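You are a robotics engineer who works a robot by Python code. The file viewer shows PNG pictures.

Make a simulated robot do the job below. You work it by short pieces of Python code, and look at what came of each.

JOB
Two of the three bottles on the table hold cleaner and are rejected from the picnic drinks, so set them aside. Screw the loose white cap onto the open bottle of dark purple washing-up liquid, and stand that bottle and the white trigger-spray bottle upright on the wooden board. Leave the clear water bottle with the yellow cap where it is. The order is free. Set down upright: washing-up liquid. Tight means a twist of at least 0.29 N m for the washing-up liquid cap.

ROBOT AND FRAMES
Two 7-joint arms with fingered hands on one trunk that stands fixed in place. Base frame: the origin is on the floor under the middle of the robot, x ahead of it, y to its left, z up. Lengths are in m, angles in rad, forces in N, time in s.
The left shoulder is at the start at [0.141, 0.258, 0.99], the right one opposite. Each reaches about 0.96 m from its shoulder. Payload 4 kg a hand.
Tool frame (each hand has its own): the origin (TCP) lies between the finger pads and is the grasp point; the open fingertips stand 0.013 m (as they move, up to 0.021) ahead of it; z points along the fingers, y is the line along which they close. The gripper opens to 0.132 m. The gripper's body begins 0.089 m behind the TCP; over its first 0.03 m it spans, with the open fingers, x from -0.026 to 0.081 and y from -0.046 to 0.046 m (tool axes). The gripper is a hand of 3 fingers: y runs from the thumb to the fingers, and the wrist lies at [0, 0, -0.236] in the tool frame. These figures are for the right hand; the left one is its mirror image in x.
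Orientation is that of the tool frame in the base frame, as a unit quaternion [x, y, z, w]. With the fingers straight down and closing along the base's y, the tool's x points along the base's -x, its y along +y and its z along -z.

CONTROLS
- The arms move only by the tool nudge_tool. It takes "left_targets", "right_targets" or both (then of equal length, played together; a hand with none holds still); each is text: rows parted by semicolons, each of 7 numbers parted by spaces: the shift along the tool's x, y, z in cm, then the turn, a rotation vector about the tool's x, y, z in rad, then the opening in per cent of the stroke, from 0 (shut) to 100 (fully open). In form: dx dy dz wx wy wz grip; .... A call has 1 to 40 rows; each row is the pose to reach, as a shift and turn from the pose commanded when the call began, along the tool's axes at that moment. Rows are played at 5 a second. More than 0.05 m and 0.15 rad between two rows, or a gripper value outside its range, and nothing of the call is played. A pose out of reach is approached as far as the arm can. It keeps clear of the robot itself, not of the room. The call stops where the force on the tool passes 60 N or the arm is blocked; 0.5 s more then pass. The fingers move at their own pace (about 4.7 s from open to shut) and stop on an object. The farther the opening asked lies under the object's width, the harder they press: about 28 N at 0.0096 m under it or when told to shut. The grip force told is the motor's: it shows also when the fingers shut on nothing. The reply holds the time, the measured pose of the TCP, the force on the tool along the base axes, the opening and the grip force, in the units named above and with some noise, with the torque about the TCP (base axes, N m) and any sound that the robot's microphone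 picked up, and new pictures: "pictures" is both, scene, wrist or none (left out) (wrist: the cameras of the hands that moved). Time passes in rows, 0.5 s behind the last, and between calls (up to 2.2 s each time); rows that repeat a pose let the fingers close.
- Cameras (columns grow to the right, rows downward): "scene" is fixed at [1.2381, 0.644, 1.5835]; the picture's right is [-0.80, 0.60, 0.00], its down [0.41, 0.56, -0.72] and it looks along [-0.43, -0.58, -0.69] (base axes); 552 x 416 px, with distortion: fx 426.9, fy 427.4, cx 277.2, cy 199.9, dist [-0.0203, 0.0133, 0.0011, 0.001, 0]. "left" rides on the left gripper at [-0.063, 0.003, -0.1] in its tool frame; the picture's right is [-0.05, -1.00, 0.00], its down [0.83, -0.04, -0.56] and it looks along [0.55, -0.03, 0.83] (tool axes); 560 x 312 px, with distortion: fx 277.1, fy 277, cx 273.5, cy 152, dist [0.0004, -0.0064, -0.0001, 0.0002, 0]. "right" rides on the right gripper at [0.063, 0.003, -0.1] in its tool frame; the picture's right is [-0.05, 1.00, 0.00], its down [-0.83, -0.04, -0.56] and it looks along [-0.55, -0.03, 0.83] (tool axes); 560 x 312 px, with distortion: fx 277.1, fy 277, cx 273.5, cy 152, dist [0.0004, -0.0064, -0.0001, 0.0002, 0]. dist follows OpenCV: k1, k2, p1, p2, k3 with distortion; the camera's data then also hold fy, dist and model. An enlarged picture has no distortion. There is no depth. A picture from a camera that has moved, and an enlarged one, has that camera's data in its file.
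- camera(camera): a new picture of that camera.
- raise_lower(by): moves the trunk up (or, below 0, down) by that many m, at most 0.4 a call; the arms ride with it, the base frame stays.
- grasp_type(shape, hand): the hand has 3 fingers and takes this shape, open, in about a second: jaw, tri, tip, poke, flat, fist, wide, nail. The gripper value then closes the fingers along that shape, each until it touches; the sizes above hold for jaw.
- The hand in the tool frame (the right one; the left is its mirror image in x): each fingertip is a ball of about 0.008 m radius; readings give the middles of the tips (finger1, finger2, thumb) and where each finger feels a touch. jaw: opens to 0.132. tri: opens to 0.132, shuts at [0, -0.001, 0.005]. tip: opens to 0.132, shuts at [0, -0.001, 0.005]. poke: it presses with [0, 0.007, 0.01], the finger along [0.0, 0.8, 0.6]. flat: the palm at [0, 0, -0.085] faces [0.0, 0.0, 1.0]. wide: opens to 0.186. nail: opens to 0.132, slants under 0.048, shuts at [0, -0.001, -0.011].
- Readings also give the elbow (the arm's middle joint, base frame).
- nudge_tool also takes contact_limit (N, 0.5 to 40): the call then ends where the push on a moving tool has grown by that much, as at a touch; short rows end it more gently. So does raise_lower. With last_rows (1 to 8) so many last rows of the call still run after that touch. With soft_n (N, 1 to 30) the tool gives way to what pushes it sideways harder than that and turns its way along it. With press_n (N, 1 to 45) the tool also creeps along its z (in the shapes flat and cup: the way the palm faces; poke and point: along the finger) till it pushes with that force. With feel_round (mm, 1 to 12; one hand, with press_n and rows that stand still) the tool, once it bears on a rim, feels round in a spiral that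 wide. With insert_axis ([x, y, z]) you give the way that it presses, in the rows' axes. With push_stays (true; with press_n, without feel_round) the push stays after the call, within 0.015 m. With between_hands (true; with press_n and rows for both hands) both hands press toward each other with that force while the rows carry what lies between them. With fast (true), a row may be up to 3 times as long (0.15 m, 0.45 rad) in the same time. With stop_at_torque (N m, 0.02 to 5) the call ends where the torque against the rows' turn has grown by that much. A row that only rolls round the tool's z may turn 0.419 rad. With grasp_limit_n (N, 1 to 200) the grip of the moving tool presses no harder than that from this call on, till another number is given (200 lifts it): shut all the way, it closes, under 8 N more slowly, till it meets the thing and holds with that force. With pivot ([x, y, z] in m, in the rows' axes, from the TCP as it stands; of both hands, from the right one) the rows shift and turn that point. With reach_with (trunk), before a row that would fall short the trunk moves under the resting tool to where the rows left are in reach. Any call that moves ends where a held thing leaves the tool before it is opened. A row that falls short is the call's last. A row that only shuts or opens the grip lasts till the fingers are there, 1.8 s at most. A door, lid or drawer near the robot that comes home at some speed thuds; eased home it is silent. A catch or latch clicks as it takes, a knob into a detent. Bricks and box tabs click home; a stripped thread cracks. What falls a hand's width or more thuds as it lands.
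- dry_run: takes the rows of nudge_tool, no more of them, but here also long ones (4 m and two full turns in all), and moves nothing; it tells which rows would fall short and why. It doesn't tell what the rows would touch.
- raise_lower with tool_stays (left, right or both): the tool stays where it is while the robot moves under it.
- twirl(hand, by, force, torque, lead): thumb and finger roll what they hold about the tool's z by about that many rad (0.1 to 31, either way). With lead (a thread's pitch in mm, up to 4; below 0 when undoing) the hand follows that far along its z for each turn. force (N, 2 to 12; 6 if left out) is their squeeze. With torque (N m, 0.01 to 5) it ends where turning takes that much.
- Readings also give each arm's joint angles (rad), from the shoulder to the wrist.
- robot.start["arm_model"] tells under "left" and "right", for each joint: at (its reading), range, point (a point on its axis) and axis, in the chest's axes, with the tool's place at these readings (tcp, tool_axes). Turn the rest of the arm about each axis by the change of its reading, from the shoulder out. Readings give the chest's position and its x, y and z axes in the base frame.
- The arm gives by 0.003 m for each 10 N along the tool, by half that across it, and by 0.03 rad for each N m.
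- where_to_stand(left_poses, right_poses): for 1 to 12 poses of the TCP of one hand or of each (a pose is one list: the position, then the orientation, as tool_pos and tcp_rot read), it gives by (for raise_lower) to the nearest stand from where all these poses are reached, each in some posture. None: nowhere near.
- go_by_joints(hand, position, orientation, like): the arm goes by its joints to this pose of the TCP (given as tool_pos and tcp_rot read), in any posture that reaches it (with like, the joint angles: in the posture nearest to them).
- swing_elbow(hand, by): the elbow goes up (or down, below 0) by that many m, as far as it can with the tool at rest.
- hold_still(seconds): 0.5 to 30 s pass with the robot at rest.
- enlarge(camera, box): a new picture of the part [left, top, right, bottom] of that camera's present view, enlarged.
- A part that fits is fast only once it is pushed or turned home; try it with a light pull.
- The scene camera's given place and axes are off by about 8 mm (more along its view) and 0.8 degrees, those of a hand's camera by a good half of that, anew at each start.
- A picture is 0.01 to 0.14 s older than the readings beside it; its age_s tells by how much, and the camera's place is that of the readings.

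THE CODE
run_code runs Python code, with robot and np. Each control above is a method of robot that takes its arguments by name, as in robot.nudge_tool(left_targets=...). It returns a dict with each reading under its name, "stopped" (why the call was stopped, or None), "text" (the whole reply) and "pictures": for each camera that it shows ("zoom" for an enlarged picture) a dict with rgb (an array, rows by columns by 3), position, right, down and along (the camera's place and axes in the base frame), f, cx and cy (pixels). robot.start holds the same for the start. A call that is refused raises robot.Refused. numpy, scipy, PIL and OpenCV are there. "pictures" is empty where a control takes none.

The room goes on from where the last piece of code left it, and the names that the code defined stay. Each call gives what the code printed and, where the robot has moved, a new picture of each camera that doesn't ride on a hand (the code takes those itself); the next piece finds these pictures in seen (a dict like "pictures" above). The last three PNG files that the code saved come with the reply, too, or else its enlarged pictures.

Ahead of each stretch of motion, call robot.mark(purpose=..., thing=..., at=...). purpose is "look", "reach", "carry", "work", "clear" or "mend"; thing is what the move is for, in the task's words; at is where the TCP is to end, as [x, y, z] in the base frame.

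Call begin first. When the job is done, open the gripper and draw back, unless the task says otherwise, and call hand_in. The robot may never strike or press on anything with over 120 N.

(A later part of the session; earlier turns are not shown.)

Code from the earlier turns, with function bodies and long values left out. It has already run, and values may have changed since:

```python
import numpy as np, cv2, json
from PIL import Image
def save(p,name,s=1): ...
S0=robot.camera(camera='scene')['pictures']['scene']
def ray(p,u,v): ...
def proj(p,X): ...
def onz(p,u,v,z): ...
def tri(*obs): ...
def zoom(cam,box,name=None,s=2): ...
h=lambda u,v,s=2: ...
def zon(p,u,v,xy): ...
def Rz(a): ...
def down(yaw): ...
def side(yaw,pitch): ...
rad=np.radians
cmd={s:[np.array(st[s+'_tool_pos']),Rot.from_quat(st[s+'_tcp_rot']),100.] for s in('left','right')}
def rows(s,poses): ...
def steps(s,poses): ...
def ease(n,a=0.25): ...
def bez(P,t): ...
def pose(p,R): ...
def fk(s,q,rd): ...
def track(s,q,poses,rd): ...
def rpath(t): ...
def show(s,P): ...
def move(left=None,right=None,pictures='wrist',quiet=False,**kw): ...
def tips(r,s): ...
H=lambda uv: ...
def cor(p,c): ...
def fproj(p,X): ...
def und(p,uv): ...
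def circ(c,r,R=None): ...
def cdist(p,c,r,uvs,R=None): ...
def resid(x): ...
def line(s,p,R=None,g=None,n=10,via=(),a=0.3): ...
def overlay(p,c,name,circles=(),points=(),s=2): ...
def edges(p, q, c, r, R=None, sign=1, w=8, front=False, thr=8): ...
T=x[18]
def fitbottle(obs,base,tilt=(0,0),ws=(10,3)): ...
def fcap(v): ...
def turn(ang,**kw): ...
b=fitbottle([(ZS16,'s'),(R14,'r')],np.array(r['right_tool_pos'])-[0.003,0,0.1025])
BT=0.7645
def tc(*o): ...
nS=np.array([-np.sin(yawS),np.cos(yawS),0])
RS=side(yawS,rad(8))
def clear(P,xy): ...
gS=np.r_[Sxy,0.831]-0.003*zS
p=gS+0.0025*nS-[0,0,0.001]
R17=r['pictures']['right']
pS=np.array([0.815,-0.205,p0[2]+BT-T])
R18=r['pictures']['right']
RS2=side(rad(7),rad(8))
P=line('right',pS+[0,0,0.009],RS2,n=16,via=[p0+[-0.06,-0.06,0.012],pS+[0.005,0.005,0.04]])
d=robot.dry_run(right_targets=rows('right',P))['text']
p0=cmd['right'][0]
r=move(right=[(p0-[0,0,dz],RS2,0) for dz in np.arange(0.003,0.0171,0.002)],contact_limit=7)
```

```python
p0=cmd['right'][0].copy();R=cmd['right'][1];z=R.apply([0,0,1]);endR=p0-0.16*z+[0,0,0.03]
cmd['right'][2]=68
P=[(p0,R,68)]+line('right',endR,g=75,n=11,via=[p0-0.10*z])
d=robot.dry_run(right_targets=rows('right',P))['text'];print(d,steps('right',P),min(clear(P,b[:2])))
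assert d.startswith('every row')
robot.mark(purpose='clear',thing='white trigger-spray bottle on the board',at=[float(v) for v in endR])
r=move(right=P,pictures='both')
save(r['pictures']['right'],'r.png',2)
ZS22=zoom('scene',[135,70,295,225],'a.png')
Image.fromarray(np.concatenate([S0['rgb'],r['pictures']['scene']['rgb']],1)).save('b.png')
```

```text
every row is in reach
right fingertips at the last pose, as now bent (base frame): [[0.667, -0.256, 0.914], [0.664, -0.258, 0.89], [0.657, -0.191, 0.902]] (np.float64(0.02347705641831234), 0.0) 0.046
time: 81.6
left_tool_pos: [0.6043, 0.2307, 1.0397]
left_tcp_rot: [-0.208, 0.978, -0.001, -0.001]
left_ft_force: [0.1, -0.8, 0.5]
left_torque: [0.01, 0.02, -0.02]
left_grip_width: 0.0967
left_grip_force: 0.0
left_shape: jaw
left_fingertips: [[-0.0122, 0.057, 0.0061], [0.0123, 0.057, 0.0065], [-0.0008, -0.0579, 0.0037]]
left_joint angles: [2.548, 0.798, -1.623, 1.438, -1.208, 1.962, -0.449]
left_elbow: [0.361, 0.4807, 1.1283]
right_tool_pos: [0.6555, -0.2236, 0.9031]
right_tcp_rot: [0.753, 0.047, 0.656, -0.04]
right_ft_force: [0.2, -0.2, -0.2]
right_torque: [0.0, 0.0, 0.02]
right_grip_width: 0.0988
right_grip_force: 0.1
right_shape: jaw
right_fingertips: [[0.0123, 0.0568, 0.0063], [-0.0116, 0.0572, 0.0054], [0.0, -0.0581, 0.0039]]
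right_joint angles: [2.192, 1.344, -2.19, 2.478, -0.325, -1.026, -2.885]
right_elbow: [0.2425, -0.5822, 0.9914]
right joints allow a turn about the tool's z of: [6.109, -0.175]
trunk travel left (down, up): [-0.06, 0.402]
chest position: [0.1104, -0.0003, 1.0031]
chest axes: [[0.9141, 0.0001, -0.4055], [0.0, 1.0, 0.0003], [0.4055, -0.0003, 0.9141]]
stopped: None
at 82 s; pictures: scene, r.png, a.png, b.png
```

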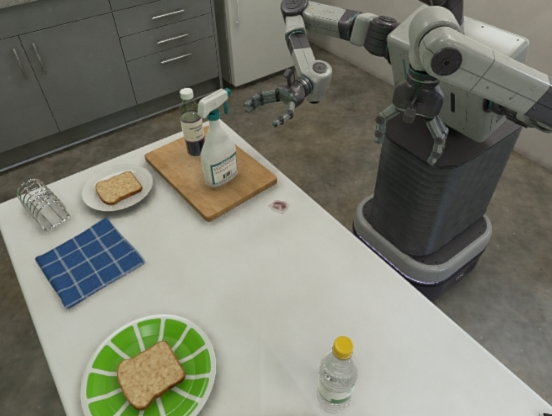

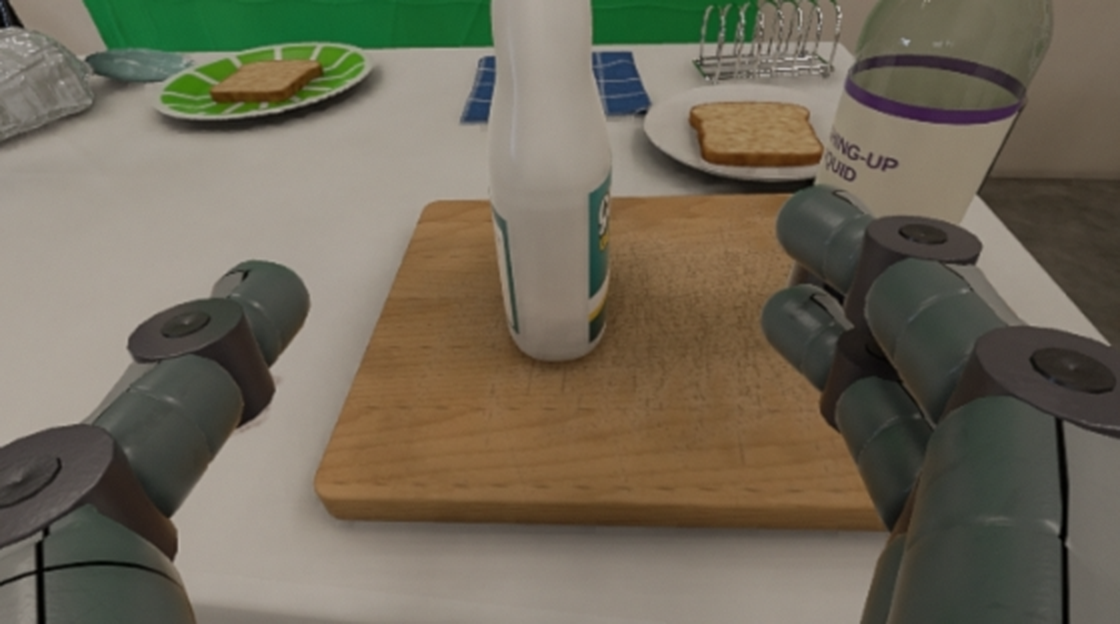

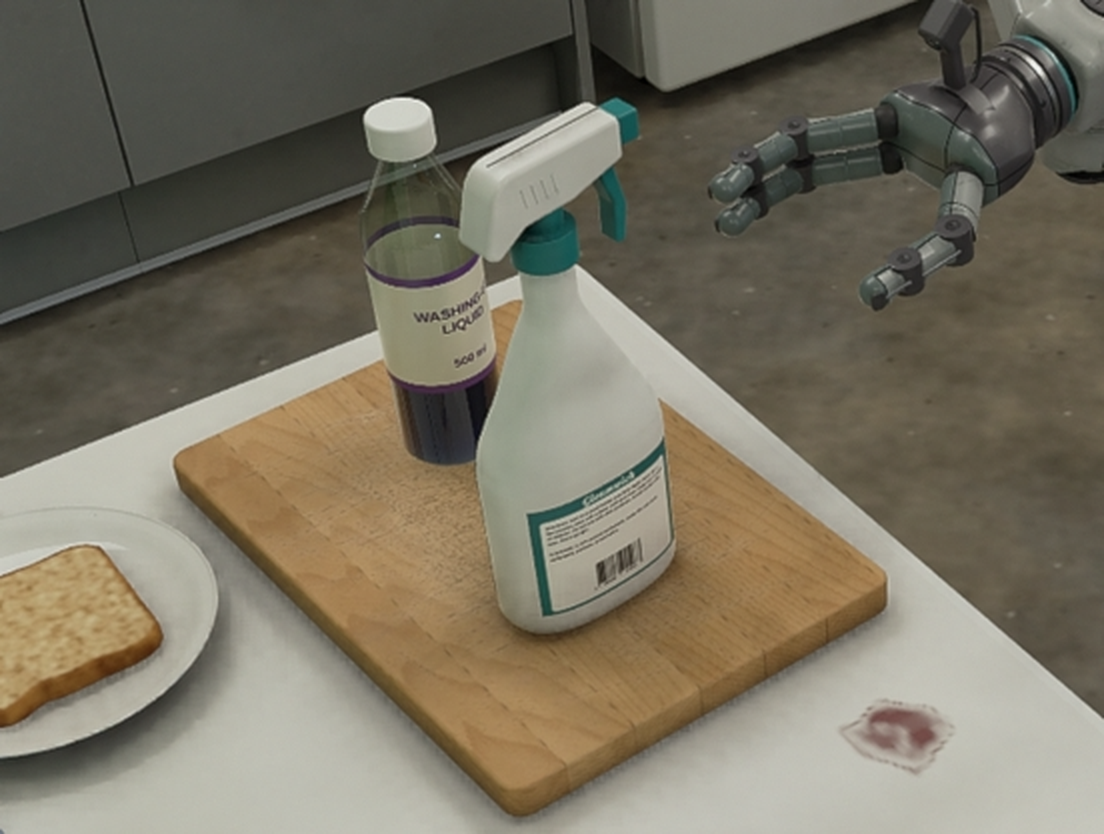

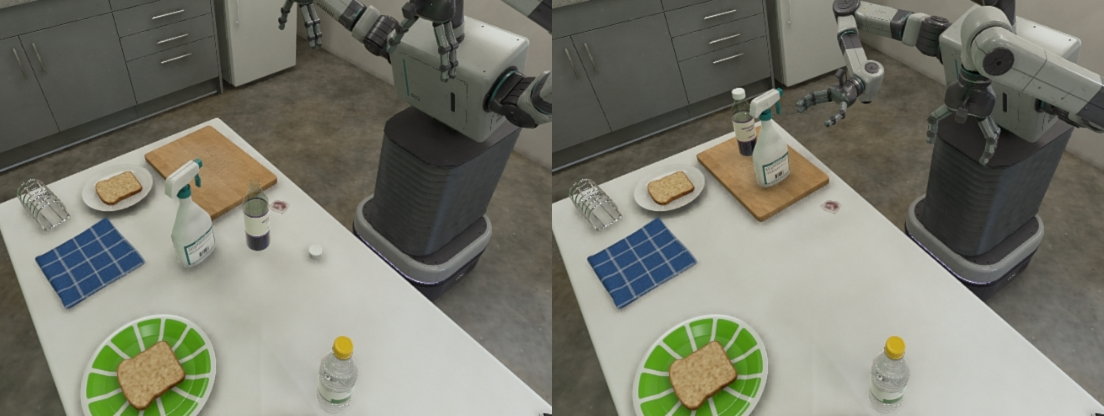

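Request:
hand_in()

```text
Handed in.
```

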